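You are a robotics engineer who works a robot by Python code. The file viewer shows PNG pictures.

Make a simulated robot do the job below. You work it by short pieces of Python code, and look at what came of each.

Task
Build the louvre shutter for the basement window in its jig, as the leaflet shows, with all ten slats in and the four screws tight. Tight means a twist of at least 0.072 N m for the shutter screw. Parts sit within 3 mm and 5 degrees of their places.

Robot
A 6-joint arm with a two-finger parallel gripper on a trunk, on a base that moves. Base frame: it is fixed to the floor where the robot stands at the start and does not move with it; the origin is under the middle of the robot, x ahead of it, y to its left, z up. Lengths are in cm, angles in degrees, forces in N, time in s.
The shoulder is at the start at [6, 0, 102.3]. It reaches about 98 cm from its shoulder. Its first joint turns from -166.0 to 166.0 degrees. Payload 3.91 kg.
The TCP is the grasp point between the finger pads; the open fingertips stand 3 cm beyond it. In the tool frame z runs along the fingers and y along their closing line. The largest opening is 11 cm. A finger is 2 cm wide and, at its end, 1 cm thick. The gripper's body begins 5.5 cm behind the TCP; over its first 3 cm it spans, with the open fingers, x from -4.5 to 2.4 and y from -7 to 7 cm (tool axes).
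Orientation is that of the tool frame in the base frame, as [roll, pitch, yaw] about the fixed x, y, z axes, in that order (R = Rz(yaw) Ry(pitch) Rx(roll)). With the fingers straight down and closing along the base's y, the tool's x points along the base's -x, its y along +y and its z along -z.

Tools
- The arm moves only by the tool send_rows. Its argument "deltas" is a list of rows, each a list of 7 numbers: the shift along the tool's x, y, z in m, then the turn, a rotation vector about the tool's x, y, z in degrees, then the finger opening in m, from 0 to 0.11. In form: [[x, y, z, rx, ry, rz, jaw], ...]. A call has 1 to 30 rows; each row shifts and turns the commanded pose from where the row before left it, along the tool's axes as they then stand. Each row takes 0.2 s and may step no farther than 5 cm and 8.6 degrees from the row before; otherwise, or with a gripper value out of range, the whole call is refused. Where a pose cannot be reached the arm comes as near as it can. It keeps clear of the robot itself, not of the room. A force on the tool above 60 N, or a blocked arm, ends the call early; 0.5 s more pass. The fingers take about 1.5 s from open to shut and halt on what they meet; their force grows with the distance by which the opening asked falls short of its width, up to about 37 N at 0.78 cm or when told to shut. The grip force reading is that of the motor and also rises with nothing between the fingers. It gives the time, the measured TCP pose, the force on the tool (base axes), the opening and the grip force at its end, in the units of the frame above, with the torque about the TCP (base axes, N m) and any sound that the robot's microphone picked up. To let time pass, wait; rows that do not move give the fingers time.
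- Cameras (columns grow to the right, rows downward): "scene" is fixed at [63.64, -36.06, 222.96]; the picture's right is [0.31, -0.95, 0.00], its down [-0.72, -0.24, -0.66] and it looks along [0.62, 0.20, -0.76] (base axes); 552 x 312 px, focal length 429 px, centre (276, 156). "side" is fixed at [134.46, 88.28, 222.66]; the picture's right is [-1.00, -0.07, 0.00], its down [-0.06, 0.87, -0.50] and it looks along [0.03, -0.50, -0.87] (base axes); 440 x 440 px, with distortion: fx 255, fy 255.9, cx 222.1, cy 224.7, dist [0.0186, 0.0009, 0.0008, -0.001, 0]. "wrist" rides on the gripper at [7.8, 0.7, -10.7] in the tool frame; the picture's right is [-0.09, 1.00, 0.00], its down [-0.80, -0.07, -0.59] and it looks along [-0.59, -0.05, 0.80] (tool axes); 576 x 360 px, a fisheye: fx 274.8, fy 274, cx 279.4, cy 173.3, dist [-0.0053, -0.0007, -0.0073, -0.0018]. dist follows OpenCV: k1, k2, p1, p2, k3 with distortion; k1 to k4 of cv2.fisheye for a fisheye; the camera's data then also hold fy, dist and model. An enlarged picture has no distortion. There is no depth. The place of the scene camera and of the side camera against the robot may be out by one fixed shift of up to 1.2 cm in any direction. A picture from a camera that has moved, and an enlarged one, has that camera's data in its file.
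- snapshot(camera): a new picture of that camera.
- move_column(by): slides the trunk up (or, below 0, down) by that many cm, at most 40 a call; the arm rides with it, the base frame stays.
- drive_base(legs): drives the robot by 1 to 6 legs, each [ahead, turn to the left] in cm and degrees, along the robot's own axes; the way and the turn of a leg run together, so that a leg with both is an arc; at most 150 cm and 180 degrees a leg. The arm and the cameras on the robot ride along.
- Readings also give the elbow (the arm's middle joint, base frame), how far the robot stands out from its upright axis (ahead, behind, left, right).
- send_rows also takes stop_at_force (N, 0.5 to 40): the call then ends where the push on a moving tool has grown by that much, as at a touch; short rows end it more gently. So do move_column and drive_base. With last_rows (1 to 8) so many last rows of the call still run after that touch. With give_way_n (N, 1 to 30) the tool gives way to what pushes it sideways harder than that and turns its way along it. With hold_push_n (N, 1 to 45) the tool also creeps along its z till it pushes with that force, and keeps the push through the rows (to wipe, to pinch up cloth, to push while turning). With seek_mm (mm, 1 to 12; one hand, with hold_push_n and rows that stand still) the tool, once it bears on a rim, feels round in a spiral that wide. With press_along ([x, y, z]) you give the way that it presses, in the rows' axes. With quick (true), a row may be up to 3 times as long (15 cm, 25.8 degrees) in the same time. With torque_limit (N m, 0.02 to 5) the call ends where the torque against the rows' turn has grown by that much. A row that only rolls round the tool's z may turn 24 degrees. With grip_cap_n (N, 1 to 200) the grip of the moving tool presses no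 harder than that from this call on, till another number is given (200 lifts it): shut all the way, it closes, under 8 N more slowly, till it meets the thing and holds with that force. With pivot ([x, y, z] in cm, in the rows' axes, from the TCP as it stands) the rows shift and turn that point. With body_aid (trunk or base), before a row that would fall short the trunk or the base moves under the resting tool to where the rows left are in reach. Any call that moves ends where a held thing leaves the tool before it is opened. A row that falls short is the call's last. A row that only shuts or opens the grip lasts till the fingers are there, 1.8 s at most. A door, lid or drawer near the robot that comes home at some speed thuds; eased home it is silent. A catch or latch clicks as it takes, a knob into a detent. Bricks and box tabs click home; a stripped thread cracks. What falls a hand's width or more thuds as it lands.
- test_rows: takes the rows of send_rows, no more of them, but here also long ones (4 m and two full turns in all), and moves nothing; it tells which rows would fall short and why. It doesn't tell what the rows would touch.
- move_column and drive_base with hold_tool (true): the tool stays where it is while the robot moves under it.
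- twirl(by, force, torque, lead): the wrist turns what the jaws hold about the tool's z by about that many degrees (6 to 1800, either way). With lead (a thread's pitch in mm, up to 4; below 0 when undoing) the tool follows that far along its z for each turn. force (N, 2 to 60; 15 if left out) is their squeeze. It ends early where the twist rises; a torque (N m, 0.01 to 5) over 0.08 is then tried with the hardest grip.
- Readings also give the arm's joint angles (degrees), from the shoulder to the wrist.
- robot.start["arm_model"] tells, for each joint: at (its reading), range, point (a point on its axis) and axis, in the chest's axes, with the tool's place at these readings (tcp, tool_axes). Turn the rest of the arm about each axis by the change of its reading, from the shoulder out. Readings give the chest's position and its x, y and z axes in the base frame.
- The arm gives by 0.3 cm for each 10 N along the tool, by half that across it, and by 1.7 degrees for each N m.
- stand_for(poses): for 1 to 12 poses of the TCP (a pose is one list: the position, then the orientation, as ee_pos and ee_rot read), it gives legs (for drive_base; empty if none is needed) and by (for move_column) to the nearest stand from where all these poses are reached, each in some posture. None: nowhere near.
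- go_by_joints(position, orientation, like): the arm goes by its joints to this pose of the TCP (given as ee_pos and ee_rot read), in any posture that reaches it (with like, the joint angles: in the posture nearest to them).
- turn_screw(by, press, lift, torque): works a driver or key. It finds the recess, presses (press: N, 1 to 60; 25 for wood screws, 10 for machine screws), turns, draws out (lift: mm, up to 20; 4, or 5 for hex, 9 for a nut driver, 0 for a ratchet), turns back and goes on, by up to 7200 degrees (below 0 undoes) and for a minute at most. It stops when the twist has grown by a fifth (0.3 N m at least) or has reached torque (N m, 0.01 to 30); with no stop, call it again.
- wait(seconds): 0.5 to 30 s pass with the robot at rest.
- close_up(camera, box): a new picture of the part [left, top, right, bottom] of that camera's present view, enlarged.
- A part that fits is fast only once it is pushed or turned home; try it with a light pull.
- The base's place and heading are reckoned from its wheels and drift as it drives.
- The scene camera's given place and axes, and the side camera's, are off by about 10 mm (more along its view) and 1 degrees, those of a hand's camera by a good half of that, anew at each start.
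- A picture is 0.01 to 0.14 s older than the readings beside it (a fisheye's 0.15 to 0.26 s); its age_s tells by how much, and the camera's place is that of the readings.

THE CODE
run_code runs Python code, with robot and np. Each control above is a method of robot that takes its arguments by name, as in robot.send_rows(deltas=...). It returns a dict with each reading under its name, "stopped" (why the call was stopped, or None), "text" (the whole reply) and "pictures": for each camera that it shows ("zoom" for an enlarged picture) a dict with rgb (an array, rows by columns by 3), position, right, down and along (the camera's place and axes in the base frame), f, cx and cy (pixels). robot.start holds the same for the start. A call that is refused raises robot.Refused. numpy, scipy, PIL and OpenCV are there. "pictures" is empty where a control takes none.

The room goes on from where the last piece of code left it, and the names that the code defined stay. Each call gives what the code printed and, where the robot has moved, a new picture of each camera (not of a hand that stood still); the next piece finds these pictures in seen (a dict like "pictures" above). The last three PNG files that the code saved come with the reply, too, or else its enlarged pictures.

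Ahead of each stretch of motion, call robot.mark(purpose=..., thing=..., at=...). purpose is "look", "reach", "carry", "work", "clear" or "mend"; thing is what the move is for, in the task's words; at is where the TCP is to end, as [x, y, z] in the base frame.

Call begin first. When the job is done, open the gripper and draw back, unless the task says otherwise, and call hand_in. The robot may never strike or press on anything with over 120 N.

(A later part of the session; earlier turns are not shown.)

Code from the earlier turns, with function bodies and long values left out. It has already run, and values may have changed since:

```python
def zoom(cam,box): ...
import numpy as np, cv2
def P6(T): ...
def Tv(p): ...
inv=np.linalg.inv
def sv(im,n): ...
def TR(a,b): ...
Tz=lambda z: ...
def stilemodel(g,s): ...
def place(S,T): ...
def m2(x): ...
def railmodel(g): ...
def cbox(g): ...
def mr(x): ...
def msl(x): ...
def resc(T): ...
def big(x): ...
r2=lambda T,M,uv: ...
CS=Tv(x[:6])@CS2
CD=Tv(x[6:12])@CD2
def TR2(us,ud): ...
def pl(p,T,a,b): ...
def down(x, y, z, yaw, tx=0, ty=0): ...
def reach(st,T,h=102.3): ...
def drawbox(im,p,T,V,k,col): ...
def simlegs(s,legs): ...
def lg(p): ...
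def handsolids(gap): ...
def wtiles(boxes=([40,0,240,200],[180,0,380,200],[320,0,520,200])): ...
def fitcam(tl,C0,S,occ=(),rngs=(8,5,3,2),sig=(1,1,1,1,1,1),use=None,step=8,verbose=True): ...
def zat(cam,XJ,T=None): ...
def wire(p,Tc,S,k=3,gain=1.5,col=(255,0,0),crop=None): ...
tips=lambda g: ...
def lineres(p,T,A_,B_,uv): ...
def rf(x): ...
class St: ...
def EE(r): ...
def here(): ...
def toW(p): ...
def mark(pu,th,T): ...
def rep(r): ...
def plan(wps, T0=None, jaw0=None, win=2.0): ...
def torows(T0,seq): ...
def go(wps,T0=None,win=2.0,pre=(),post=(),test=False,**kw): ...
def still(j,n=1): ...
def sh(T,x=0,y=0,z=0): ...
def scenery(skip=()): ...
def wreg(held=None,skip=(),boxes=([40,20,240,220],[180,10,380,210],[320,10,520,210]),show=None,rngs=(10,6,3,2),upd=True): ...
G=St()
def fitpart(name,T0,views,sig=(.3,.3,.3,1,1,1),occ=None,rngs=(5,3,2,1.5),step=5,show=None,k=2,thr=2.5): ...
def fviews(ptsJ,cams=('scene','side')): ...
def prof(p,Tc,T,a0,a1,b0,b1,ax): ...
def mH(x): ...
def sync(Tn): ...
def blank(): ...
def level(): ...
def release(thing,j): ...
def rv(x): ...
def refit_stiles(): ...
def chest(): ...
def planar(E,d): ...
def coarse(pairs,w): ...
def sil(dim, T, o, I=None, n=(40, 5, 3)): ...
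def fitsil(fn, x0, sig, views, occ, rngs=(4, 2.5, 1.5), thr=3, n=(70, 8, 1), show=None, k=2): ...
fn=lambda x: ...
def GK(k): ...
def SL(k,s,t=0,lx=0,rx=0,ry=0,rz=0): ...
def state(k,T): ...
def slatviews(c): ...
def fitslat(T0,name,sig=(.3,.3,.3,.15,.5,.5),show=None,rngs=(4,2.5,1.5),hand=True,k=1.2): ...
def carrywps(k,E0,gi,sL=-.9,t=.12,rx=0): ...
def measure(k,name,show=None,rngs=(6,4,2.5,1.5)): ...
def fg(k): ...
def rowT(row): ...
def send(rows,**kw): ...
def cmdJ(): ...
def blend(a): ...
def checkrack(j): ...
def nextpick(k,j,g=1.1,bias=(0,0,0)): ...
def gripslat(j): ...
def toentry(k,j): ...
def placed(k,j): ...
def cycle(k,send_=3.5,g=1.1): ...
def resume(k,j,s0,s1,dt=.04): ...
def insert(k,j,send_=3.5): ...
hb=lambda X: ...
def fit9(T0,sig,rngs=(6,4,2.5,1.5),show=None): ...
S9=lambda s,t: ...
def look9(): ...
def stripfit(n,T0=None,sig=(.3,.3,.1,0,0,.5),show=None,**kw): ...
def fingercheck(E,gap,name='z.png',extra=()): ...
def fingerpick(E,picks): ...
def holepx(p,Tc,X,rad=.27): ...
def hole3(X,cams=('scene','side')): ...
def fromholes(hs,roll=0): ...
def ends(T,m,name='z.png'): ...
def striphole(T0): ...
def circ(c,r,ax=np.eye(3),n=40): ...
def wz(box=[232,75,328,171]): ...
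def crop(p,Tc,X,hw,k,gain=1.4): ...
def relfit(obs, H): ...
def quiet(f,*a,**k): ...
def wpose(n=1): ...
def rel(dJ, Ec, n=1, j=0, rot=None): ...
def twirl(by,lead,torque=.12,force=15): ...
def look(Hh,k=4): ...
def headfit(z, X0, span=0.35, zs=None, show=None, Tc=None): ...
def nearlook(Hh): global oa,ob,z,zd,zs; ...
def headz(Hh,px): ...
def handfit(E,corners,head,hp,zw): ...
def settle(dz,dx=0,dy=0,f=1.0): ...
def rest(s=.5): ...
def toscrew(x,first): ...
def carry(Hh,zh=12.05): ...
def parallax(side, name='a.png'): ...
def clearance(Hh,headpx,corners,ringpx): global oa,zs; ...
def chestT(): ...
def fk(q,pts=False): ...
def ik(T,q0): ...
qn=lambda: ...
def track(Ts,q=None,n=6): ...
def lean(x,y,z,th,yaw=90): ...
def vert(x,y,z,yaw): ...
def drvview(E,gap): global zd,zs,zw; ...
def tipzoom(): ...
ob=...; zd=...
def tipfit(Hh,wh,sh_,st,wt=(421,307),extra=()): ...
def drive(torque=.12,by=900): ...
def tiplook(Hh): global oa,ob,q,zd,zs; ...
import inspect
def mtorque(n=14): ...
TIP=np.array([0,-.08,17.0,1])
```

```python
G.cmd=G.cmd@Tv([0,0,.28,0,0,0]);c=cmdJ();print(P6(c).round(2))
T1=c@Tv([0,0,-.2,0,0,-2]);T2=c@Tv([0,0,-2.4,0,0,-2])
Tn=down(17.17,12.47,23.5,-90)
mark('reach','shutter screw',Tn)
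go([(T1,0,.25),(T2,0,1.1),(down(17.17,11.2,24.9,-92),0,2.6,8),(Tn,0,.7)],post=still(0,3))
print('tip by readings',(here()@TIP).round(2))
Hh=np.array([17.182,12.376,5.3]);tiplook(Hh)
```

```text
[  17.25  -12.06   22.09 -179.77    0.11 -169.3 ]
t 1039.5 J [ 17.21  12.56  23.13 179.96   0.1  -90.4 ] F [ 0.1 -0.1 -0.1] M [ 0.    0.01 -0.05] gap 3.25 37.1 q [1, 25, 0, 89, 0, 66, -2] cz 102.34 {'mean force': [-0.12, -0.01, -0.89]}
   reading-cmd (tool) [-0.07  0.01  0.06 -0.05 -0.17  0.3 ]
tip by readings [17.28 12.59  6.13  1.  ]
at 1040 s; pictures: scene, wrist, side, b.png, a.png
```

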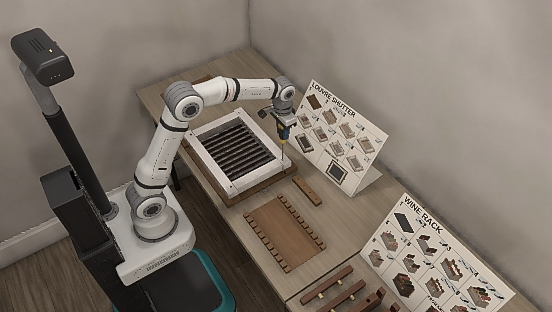

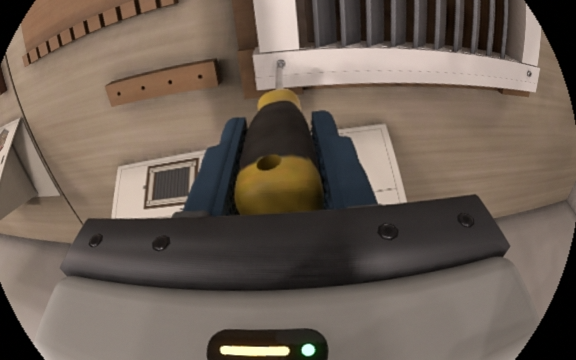

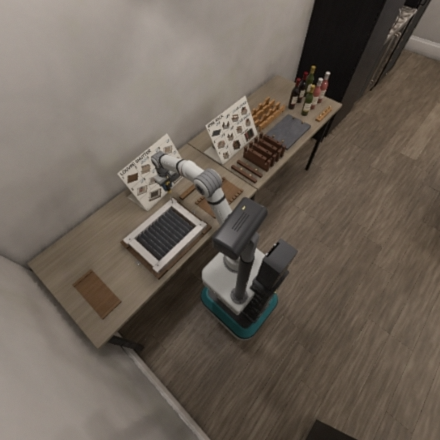

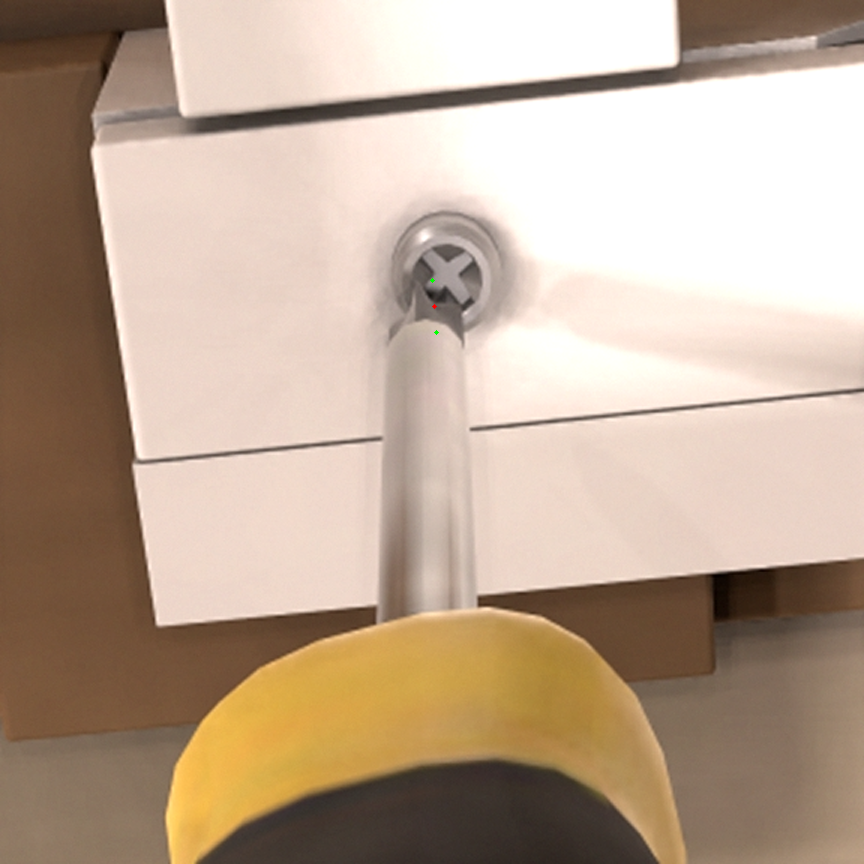

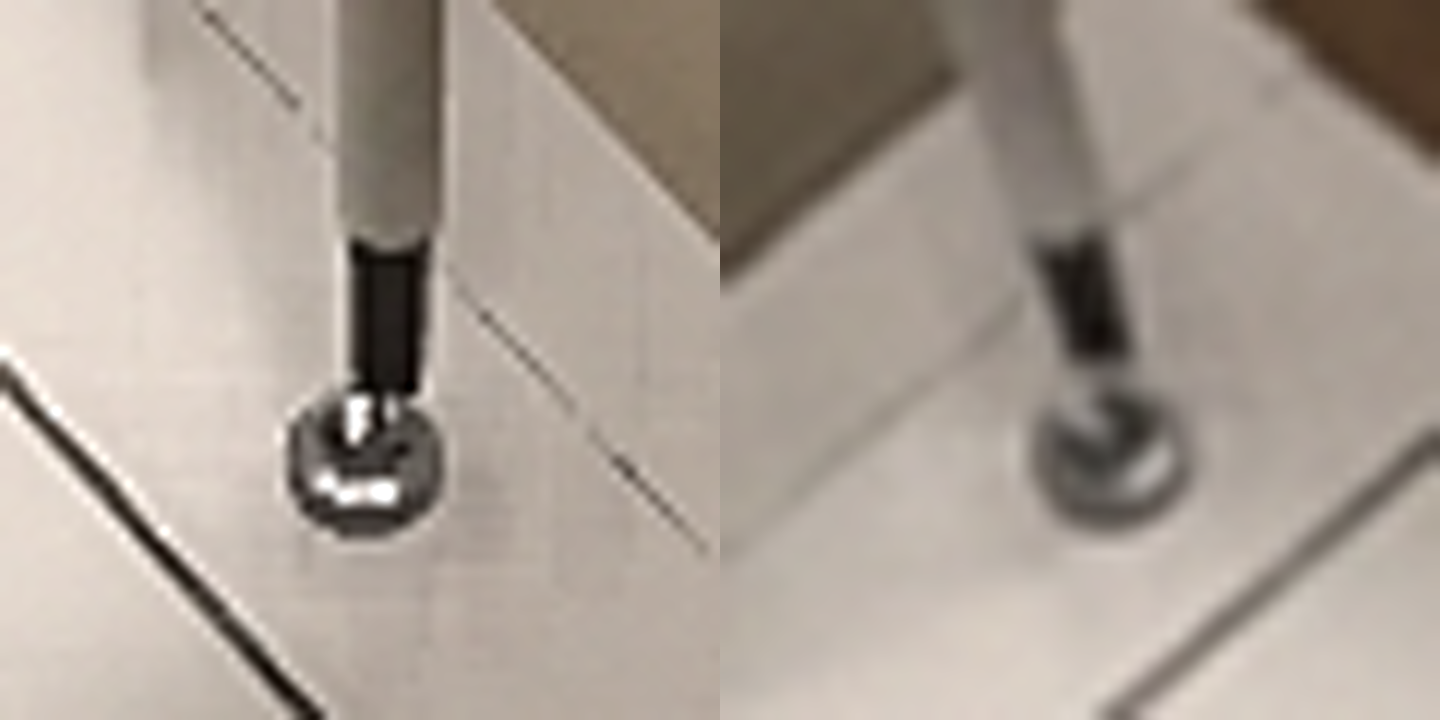

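```python
d=tipfit(Hh,(450,280),(366,436),(388,383),extra=[(zd,CD,(np.array((1108,438))-[720,0])/18+ob,(np.array((1097,350))-[720,0])/18+ob,3)])
```

```text
tip - recess [0.21  0.027 0.663] [ 1.32  0.37  0.68 -0.12  2.43 -0.28]
at 1040 s; pictures: none, as the robot has not moved
```

```python
t0=(here()@TIP)[:3]
r=send(rel([-.2,-.02,-.05],cmdJ(),1)+still(0,2))
d1=d+(here()@TIP)[:3]-t0;print('tip-recess now',d1.round(2))
if np.hypot(*d1[:2])<.13 and .3<d1[2]<1:
    mark('work','shutter screw',sh(here(),0,0,-.9));drive();print('tip by readings',(here()@TIP).round(2))
```

```text
t 1040.2 J [ 16.95  12.45  23.08 179.96   0.1  -90.4 ] F [ 0.3 -0.2 -0.4] M [-0.01  0.02  0.02] gap 3.25 36.9 q [1, 25, 0, 89, 0, 66, -1] cz 102.34 {'mean force': [-0.15, -0.05, -1.04]}
   reading-cmd (tool) [ 0.02  0.08  0.06 -0.05 -0.17  0.3 ]
tip-recess now [-0.06 -0.08  0.61]
t: 1060.9
ee_pos: [178.59, -2.24, 104.38]
ee_rot: [179.6, 0.7, 56.7]
contact_force: [0.5, -0.3, 0.6]
wrist_torque: [0.03, 0.01, -0.02]
finger_gap: 3.25
finger_force: 37.2
joint angles: [1.0, 25.1, 0.0, 89.7, -0.7, 64.8, 86.6]
elbow: [150.52, 19.21, 136.96]
trunk travel left (down, up): [-44.8, 16.2]
robot x, y, heading: [129.31, 34.97, -35.9]
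stands out: [67.4, 26.0, 26.3, 26.3]
chest position: [129.2, 35.13, 102.32]
chest axes: [[0.8096, -0.587, 0.0], [0.587, 0.8096, 0.0], [0.0, 0.0, 1.0]]
turned: 4.0
stopped: the twist has grown
J [  17.26   12.52   22.34  179.89    0.55 -178.09]
tip by readings [17.43 12.47  5.34  1.  ]
at 1061 s; pictures: scene, wrist, side
```

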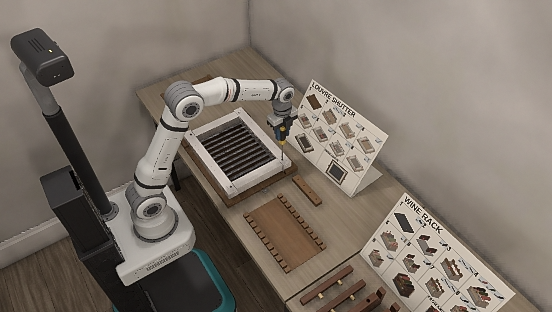

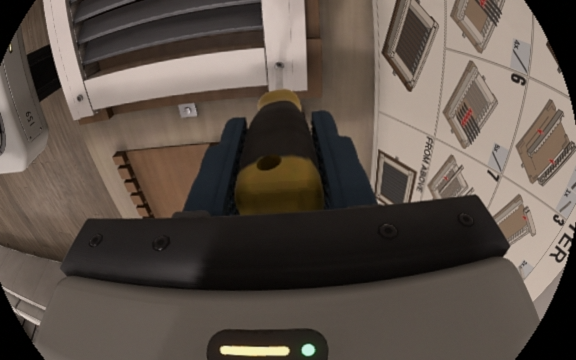

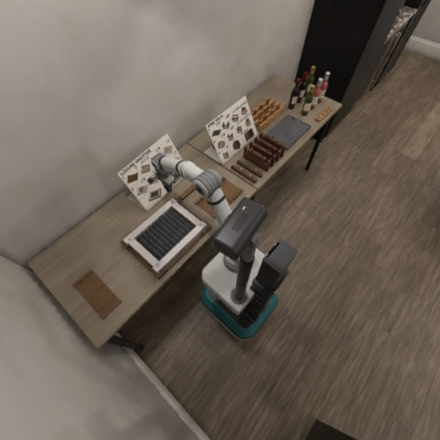

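```python
r=send(still(0,4)+[[0,0,0,0,0,1.0,0]]*4+still(0,2),hold_push_n=10)
mtorque(10)
print('tip by readings',(here()@TIP).round(2))
q=tipzoom()
```

```text
t 1063.1 J [ 17.28  12.48  22.34 179.9    0.37 178.11] F [ 0.2 -0.4  9.4] M [-0.09 -0.    0.09] gap 3.25 37.1 q [1, 25, 0, 90, -1, 65, 90] cz 102.33 {'mean force': [-0.27, 0.71, 8.62]}
   reading-cmd (tool) [-0.02 -0.04 -0.    0.05  0.17 -0.2 ]
M [0.038 0.062 0.112] +- [0.006 0.004 0.006] F [-0.28  0.18  8.94] rot [179.7, 0.5, 52.9] q6 90.4
tip by readings [17.39 12.42  5.34  1.  ]
at 1068 s; pictures: scene, wrist, side, b.png
```

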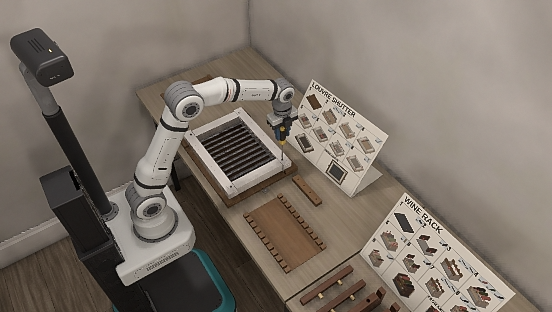

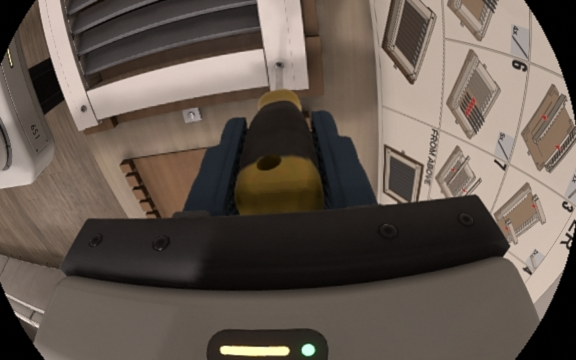

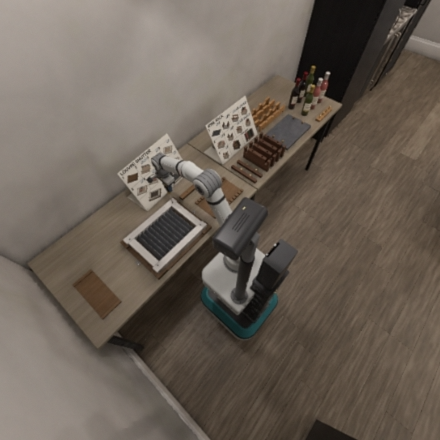

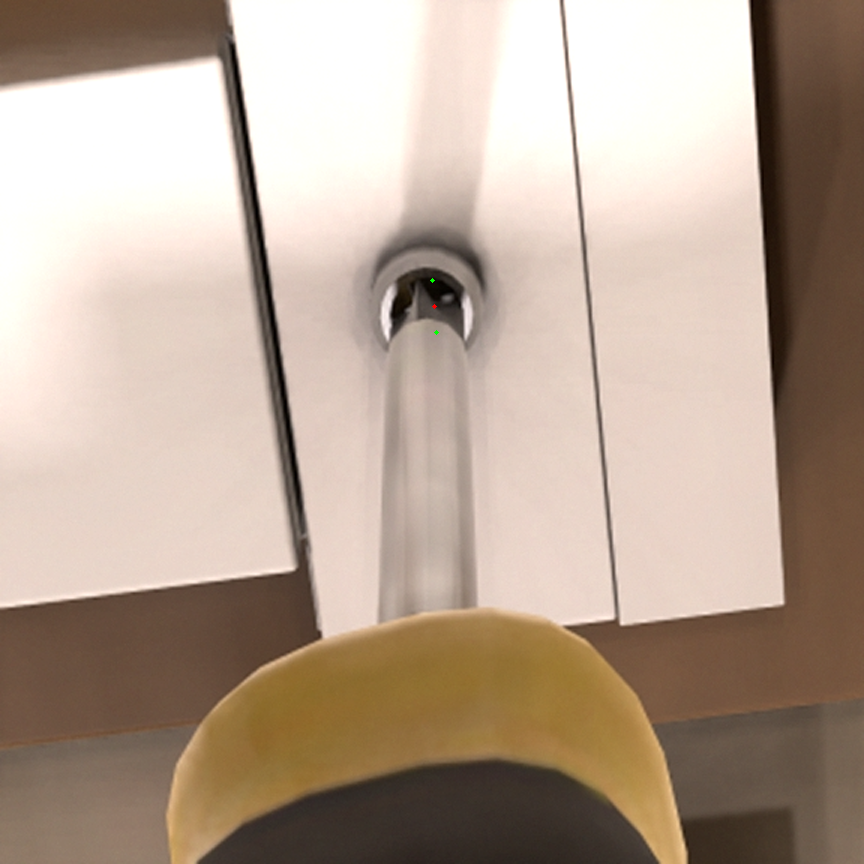

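```python
G.cmd=G.cmd@Tv([0,0,.28,0,0,0]);c=cmdJ();print(P6(c).round(2))
T1=c@Tv([0,0,-.2,0,0,-2]);T2=c@Tv([0,0,-2.4,0,0,-2])
Tn=down(0,0,23.7,-60);Tn[:2,3]=np.array([-17.22,12.33])-(Tn@TIP)[:2]
mark('reach','shutter screw',Tn)
go([(T1,0,.25),(T2,0,1.1),(sh(down(*Tn[:3,3],-63),1.3,0,1.3),0,2.6,8),(Tn,0,.7)],post=still(0,3))
print('tip by readings',(here()@TIP).round(2))
Hh=np.array([-17.226,12.336,5.3]);tiplook(Hh)
```

```text
[ 17.27  12.52  22.06 179.85   0.54 177.91]
t 1073.3 J [ -17.42   12.44   23.08 -179.87   -0.09  -60.2 ] F [ 1.   0.2 -1. ] M [0.02 0.02 0.04] gap 3.25 36.6 q [-31, 38, 0, 66, 0, 75, 1] cz 102.23 {'mean force': [0.18, 0.01, -0.97]}
   reading-cmd (tool) [-0.05  0.11  0.24 -0.04  0.04 -0.  ]
tip by readings [-17.31  12.47   6.08   1.  ]
at 1073 s; pictures: scene, wrist, side, b.png, a.png
```

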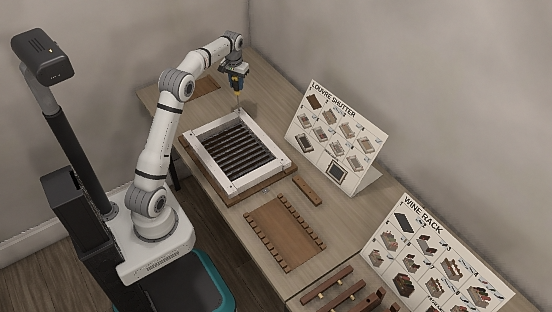

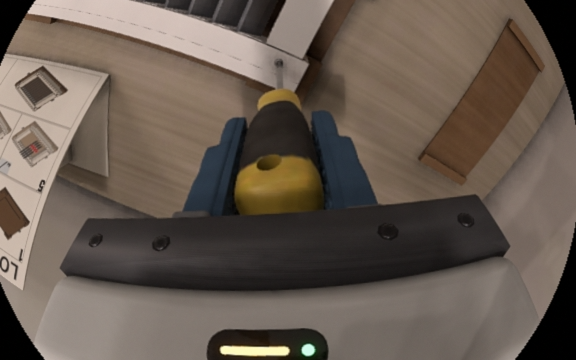

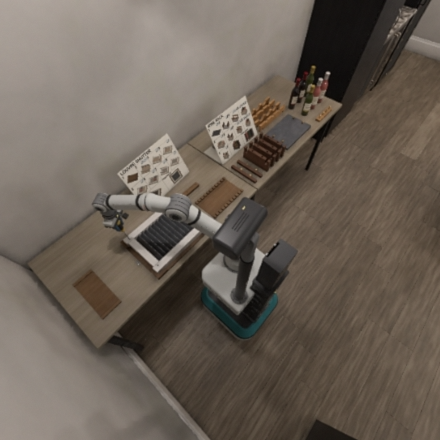

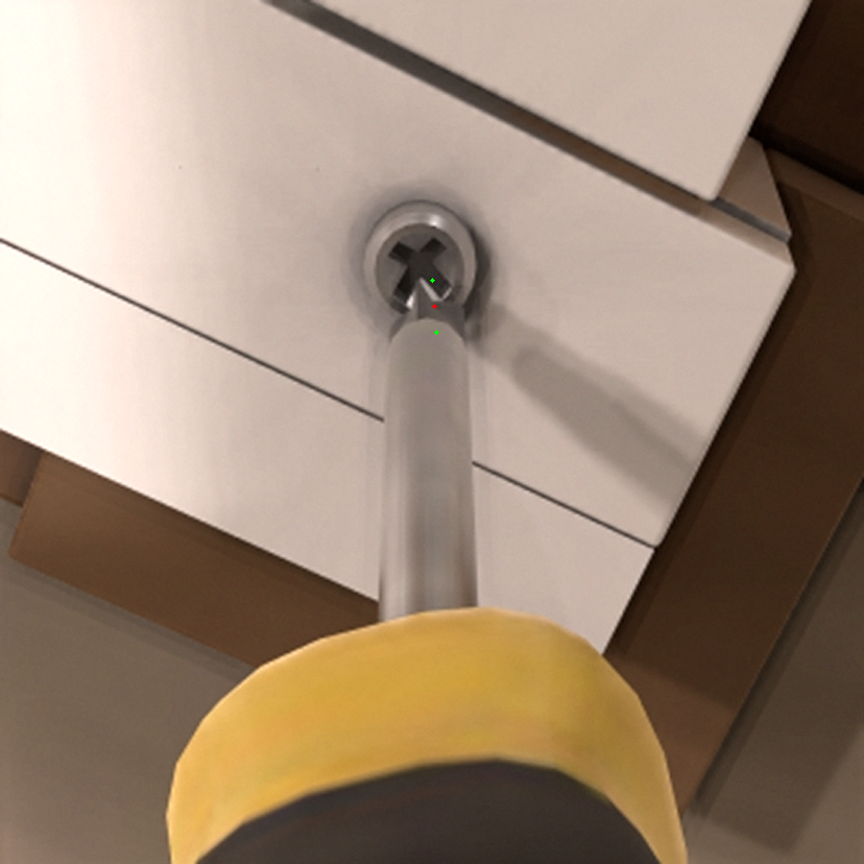

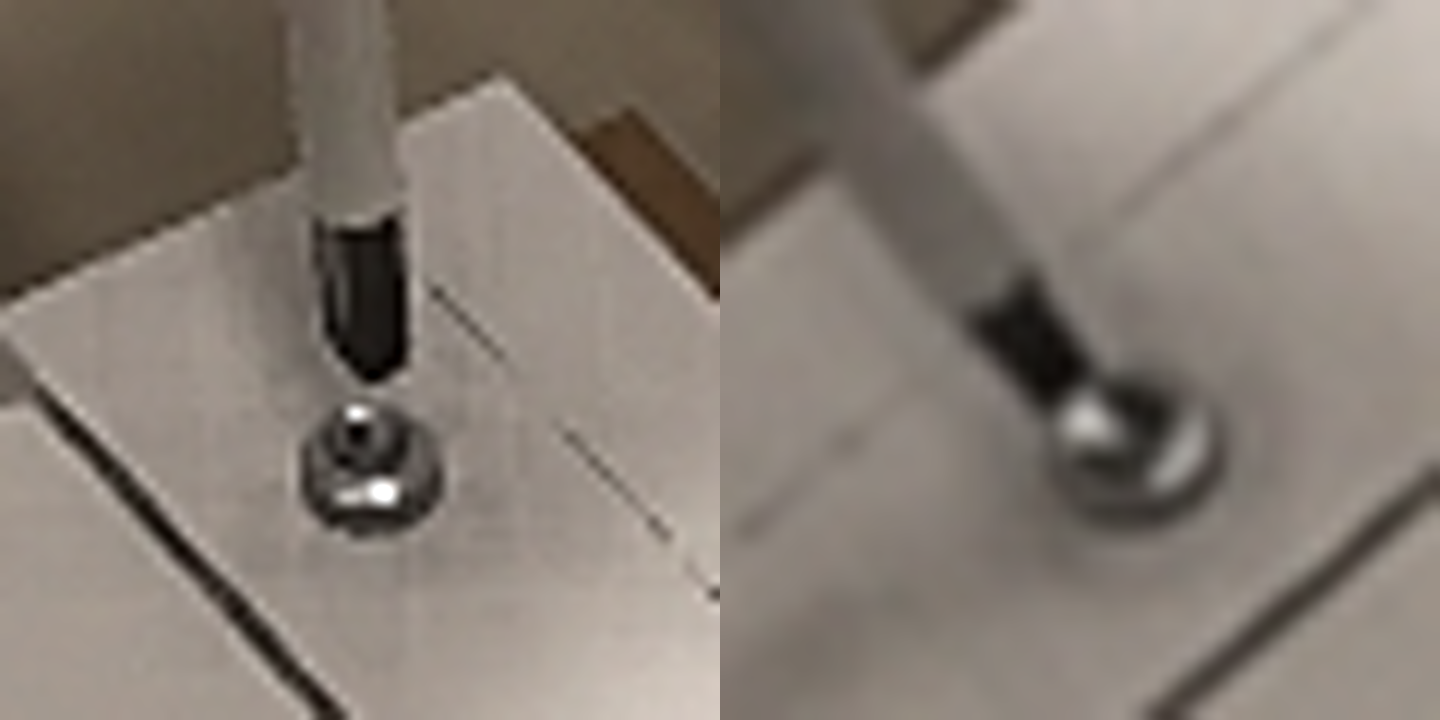

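```python
d=tipfit(Hh,(421,271),(372,437),(372,370),extra=[(zd,CD,(np.array((1122,425))-[720,0])/18+ob,(np.array((1072,386))-[720,0])/18+ob,3)])
if np.hypot(*d[:2])<.15 and .3<d[2]<1:
    mark('work','shutter screw',sh(here(),0,0,-.9));drive();print('tip by readings',(here()@TIP).round(2))
```

```text
tip - recess [-0.077  0.132  0.447] [ 0.64 -0.65  1.14  0.1  -0.53 -0.52]
at 1073 s; pictures: none, as the robot has not moved
```

```python
t0=(here()@TIP)[:3]
r=send(rel([.07,-.11,.08],cmdJ(),1)+still(0,2))
d1=d+(here()@TIP)[:3]-t0;print('tip-recess now',d1.round(2))
if np.hypot(*d1[:2])<.155 and .3<d1[2]<1:
    mark('work','shutter screw',sh(here(),0,0,-.8));drive();print('tip by readings',(here()@TIP).round(2))
```

```text
t 1074.0 J [ -17.3    12.44   23.19 -179.87   -0.09  -60.2 ] F [-0.  -0.6 -0.4] M [ 0.01 -0.01  0.01] gap 3.25 36.4 q [-31, 38, 0, 67, 0, 75, 1] cz 102.23 {'mean force': [0.11, 0.33, -1.16]}
   reading-cmd (tool) [-0.12  0.01  0.21 -0.04  0.04 -0.  ]
tip-recess now [0.05 0.13 0.56]
t: 1094.5
ee_pos: [198.47, 26.26, 104.27]
ee_rot: [-179.8, 1.0, 111.3]
contact_force: [0.4, -0.2, 0.3]
wrist_torque: [-0.02, -0.06, 0.01]
finger_gap: 3.25
finger_force: 37.1
joint angles: [-31.5, 38.3, 0.0, 67.7, -1.0, 73.8, 64.6]
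elbow: [161.75, 29.39, 131.6]
trunk travel left (down, up): [-44.9, 16.1]
robot x, y, heading: [129.31, 34.97, -35.9]
stands out: [66.4, 26.0, 40.7, 26.3]
chest position: [129.33, 35.16, 102.22]
chest axes: [[0.8096, -0.587, 0.0], [0.587, 0.8096, 0.0], [0.0, 0.0, 1.0]]
turned: 4.0
stopped: the twist has grown
J [ -17.48   12.33   22.32 -179.75    0.68 -123.5 ]
tip by readings [-17.25  12.41   5.32   1.  ]
at 1094 s; pictures: scene, wrist, side
```

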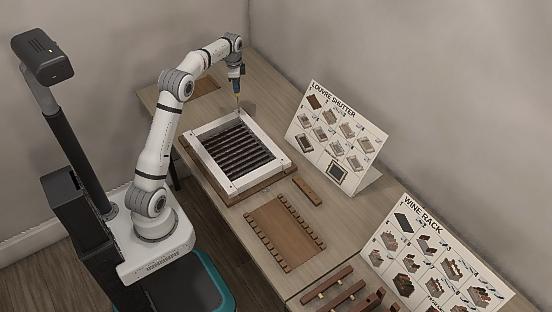

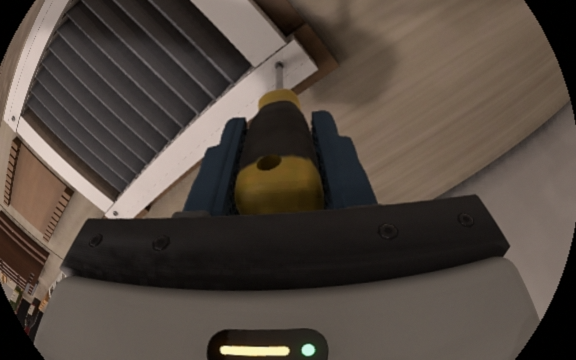

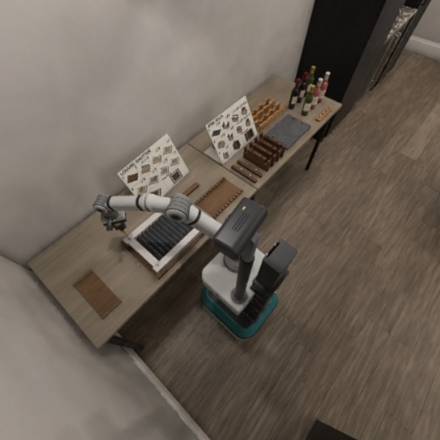

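```python
r=send(still(0,4)+[[0,0,0,0,0,1.0,0]]*4+still(0,2),hold_push_n=10)
mtorque(10)
print('tip by readings',(here()@TIP).round(2))
HS={'NL':(-17.21,-12.34),'NR':(17.20,-12.337),'FR':(17.182,12.376),'FL':(-17.226,12.336)}
def heads():
    A=[];B=[]
    for k,p in HS.items():
        H=np.array([*p,5.3]);zs_=zat('scene',H);a,o=crop(zs_,CS,H,15,12,1.3);zd_=zat('side',H);b,o2=crop(zd_,CD,H,10,18,1.3);A.append(a);B.append(b);print(k,o,o2)
    sv(np.vstack([np.hstack(A),np.hstack(B)]),'a.png')
heads()
```

```text
t 1096.6 J [ -17.5    12.21   22.29 -179.43    1.08 -127.6 ] F [ 0.6 -0.5  8.2] M [-0.12 -0.1   0.05] gap 3.25 37.3 q [-32, 39, 0, 67, -1, 74, 69] cz 102.35 {'mean force': [-1.0, -0.08, 7.77]}
   reading-cmd (tool) [ 0.1  -0.06  0.03  0.37 -0.39  0.1 ]
M [0.    0.097 0.039] +- [0.007 0.007 0.007] F [-0.41  0.04  9.76] rot [-179.6, 1.4, 107.2] q6 68.9
tip by readings [-17.11  12.31   5.29   1.  ]
NL (260, 140) (211, 209)
NR (260, 141) (209, 212)
FR (262, 140) (209, 211)
FL (262, 139) (209, 208)
at 1102 s; pictures: scene, wrist, side, a.png
```

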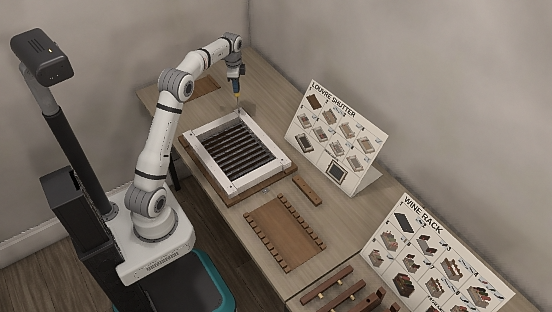

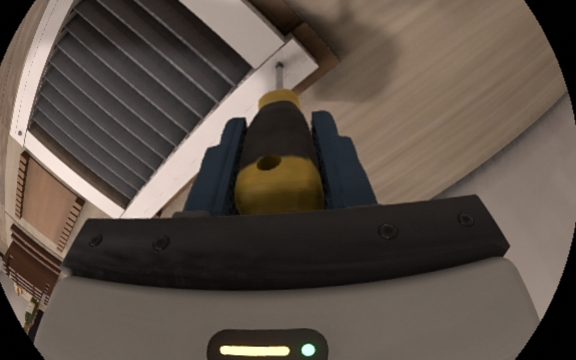

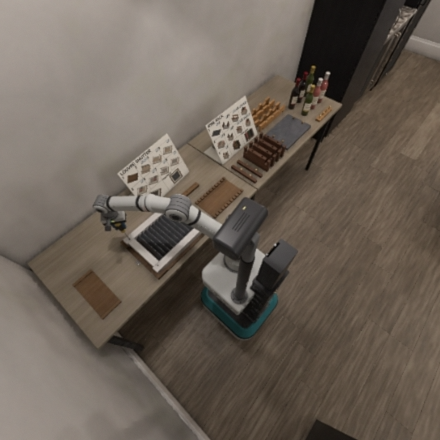

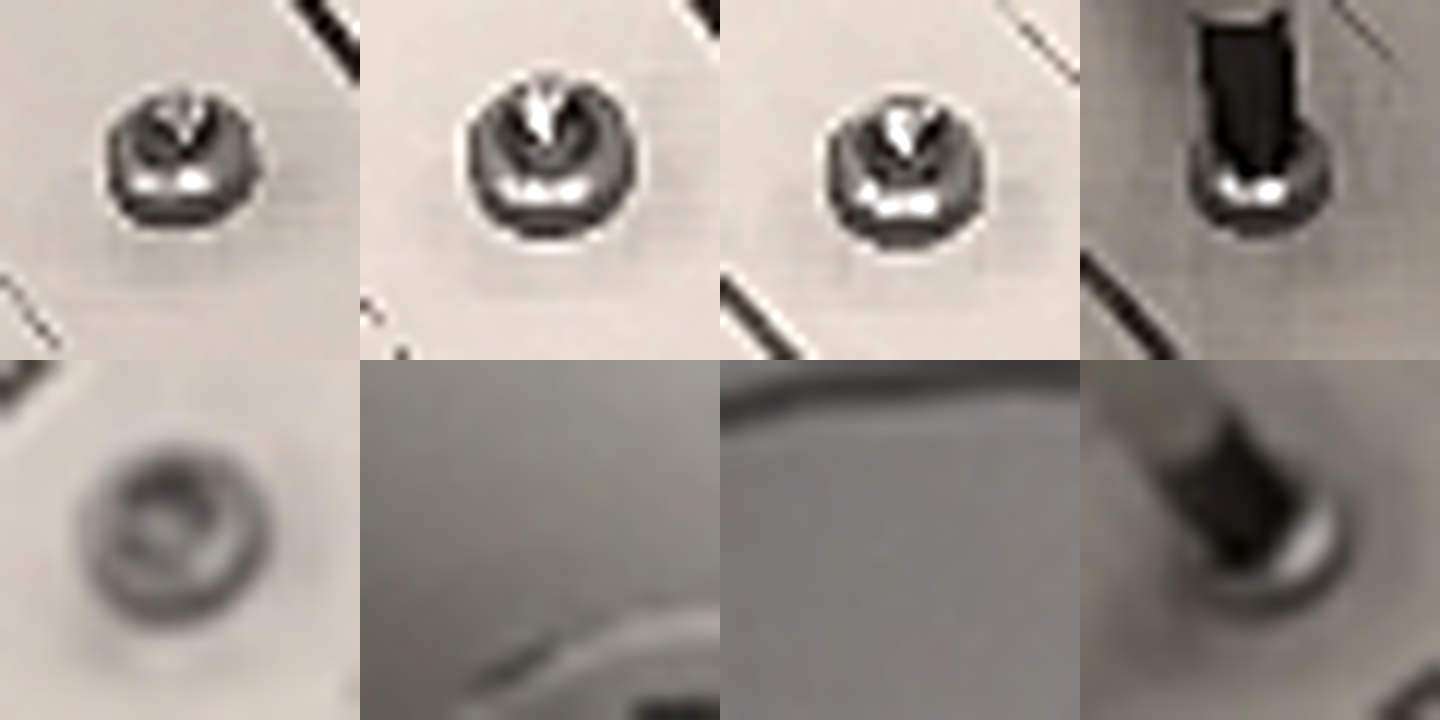

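```python
r=send([[0,0,0,0,0,.75,0]]*2+still(0,1))
mtorque(10)
```

```text
t 1102.7 J [ -17.46   12.2    22.29 -179.42    0.78 -128.8 ] F [ 0.8 -1.2  9.9] M [-0.07 -0.11  0.16] gap 3.25 37.1 q [-32, 39, 0, 67, -1, 74, 70] cz 102.35 {}
   reading-cmd (tool) [ 0.08 -0.1   0.03  0.39 -0.09 -0.2 ]
M [-0.027  0.152  0.158] +- [0.005 0.007 0.005] F [-0.88 -0.04  9.82] rot [-179.7, 1.0, 106.2] q6 69.9
at 1108 s; pictures: scene, wrist, side
```

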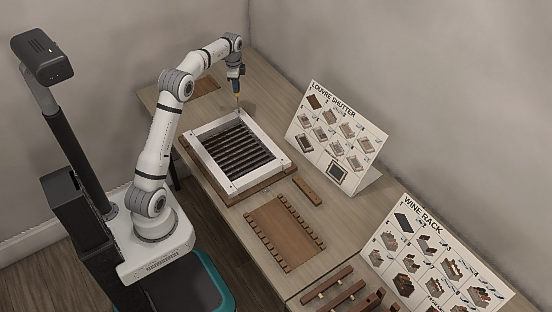

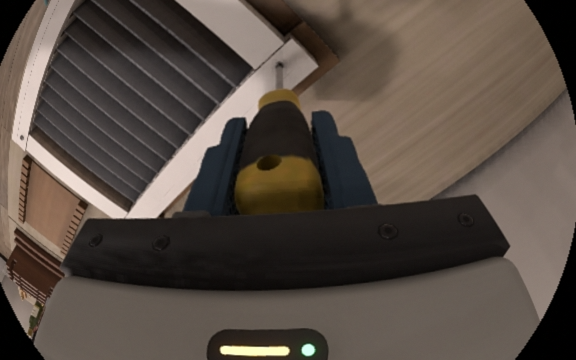

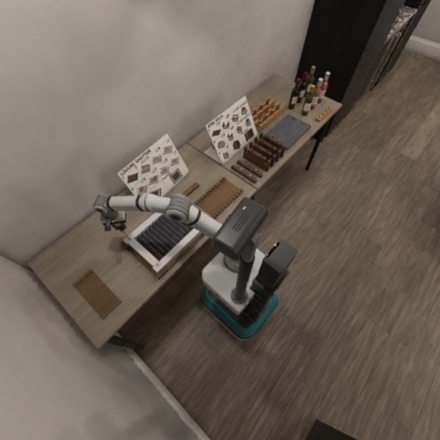

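```python
print(r['text'][-300:])
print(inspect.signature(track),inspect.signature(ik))
print([ (j.get('range')) for j in robot.start['arm_model']['joints']] if isinstance(robot.start['arm_model'],dict) and 'joints' in robot.start['arm_model'] else robot.start['arm_model'])
from scipy.spatial.transform import Rotation as Rot_
def longrows(Ts,T0,j=0):
    out=[];c=T0
    for T in Ts:
        D=inv(c)@T;out.append([*(D[:3,3]/100).tolist(),*Rot_.from_matrix(D[:3,:3]).as_rotvec(degrees=True).tolist(),j]);c=T
    return out
for th in (30,40,50):
    Ts=[down(-17.4,12.3,25,-127),down(-27,5,24,-100,0,10)]
    for ph,yt in ((th,-12.6),(60,-11.6),(79,-11.0)):
        Ts.append(down(-30.2,yt+17*np.sin(np.radians(ph)),.12+17*np.cos(np.radians(ph)),-90,0,th))
    t=robot.test_rows(deltas=longrows(Ts,here()));print(th,t['text'][:600]);print()
```

```text
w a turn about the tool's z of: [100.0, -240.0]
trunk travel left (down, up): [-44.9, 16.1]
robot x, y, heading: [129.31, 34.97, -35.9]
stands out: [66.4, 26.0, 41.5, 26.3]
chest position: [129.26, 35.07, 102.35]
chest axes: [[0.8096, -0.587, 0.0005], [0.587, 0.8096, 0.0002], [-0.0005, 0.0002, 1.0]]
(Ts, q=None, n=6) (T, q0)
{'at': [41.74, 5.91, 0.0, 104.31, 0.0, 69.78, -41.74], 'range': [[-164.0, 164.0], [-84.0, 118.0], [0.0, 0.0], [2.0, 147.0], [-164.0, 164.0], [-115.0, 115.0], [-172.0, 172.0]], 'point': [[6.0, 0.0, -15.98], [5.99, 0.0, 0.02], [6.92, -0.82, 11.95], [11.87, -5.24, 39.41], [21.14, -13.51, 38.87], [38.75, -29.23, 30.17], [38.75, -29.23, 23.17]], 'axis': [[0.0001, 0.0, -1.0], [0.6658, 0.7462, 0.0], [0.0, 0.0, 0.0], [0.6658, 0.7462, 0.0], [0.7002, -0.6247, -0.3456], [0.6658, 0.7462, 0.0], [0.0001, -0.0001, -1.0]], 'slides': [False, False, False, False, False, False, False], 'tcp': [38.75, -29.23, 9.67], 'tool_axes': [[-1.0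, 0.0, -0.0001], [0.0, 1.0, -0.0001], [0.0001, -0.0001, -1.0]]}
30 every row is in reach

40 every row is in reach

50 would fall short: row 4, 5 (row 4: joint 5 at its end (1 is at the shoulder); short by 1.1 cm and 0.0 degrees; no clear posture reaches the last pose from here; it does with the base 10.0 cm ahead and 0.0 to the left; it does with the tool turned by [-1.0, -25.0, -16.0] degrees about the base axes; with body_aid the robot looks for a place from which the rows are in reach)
at 1108 s; pictures: scene, wrist, side
```

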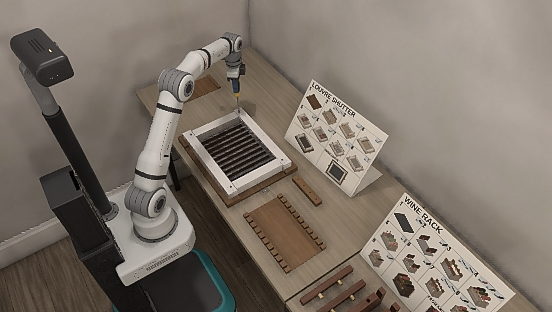

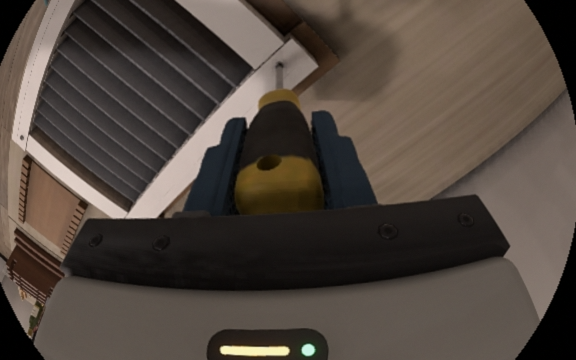

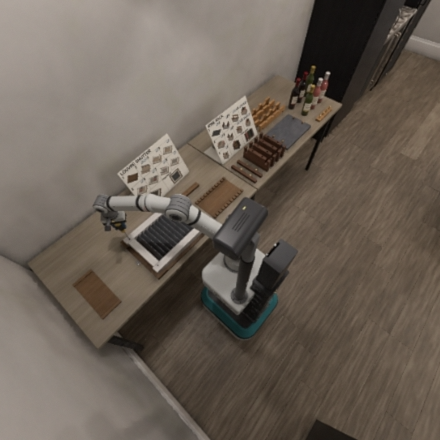

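```python
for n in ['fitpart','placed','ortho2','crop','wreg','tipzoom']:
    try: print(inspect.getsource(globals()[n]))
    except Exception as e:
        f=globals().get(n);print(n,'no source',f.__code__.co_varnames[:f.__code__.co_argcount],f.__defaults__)
print({k:(P6(v).round(2) if hasattr(v,'shape') and v.shape==(4,4) else type(v)) for k,v in G.parts.items()})
print([k for k in vars(G).keys()])
```

```text
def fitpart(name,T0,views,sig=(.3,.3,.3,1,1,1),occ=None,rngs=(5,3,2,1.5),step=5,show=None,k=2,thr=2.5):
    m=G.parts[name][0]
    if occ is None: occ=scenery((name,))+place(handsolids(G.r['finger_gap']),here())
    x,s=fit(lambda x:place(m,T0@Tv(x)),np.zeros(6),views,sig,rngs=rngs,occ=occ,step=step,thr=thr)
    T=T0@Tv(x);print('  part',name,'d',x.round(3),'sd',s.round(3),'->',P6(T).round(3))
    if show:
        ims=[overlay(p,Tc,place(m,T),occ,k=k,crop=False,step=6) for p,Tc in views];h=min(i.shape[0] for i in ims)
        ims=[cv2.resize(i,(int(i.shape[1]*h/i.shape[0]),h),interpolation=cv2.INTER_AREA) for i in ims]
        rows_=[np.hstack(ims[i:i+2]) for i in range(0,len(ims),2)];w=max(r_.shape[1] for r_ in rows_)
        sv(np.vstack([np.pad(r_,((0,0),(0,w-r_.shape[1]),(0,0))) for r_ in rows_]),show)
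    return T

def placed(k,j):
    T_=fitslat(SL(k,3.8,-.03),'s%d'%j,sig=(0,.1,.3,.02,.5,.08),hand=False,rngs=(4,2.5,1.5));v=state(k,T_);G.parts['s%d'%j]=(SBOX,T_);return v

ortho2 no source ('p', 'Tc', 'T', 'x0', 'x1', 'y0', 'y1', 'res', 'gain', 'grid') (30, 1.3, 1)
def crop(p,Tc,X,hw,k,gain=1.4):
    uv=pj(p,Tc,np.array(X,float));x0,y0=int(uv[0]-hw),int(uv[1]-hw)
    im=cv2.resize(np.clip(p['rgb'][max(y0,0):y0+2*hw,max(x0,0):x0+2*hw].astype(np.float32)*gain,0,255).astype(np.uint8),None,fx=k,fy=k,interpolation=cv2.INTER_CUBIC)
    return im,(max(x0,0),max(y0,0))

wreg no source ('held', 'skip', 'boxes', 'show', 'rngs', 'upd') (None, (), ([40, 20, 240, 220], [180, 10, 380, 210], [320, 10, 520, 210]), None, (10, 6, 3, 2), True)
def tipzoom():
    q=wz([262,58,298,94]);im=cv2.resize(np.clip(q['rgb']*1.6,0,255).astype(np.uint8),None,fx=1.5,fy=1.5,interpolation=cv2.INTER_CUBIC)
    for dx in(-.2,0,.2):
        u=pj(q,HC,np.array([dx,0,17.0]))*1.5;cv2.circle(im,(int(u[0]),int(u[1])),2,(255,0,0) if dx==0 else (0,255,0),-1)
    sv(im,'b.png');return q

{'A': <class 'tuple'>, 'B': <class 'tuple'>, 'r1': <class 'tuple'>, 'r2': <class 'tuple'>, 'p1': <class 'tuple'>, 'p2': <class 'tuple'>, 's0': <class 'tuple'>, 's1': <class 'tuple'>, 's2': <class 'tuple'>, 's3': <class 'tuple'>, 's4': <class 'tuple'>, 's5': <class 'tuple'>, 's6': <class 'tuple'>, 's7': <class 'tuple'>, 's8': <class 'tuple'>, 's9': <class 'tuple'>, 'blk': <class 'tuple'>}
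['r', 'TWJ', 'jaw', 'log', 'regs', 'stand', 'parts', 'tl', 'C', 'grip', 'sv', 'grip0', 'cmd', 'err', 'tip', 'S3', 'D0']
at 1108 s; pictures: none, as the robot has not moved
```

```python
for k_,v in G.parts.items(): print(k_,P6(v[1]).round(2), (v[0] if k_ in('p1','r1') else ''))
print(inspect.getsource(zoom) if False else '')
cs=[(-17,-12,5),(17,-12,5),(17,12,5),(-17,12,5),(0,-12,5),(0,12,5),(-17,0,5),(17,0,5)]
VS=[(zat('scene',c),CS) for c in cs]
VD=[(zat('side',c),CD) for c in cs]
sv(np.vstack([np.hstack([v[0]['rgb'] for v in VS[i:i+2]]) for i in range(0,8,2)]),'a.png')
sv(np.vstack([np.hstack([v[0]['rgb'] for v in VD[i:i+4]]) for i in range(0,8,4)]),'b.png')
```

```text
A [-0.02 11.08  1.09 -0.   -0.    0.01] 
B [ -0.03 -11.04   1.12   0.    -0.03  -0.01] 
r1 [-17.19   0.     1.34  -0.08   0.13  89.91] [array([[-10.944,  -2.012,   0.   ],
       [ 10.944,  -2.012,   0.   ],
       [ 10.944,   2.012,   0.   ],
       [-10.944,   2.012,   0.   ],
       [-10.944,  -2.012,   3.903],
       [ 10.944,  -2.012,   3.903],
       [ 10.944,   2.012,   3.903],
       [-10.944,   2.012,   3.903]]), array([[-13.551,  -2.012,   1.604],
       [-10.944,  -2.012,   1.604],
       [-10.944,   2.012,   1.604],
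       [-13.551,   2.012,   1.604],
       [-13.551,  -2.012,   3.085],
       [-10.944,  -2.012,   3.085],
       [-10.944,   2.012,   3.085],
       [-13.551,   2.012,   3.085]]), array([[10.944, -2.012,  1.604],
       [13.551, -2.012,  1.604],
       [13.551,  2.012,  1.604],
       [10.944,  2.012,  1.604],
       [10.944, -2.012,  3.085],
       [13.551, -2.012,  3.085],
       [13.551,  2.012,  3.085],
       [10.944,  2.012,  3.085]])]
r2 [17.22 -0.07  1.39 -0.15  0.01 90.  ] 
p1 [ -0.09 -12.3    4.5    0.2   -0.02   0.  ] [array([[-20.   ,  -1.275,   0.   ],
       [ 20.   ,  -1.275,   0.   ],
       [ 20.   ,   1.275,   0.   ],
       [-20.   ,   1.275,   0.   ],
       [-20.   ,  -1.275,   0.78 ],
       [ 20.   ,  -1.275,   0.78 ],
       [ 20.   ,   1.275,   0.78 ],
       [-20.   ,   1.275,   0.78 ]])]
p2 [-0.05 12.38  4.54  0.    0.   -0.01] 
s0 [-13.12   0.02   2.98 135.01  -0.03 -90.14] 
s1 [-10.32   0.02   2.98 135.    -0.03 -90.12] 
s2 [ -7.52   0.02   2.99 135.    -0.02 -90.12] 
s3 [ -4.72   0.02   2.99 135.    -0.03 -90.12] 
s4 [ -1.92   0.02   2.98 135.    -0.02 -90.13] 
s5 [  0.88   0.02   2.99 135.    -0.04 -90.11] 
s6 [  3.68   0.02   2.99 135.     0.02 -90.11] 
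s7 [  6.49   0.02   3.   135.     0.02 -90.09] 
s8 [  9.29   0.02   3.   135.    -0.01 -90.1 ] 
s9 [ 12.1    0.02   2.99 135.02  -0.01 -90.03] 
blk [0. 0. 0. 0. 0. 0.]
at 1108 s; pictures: a.png, b.png
```

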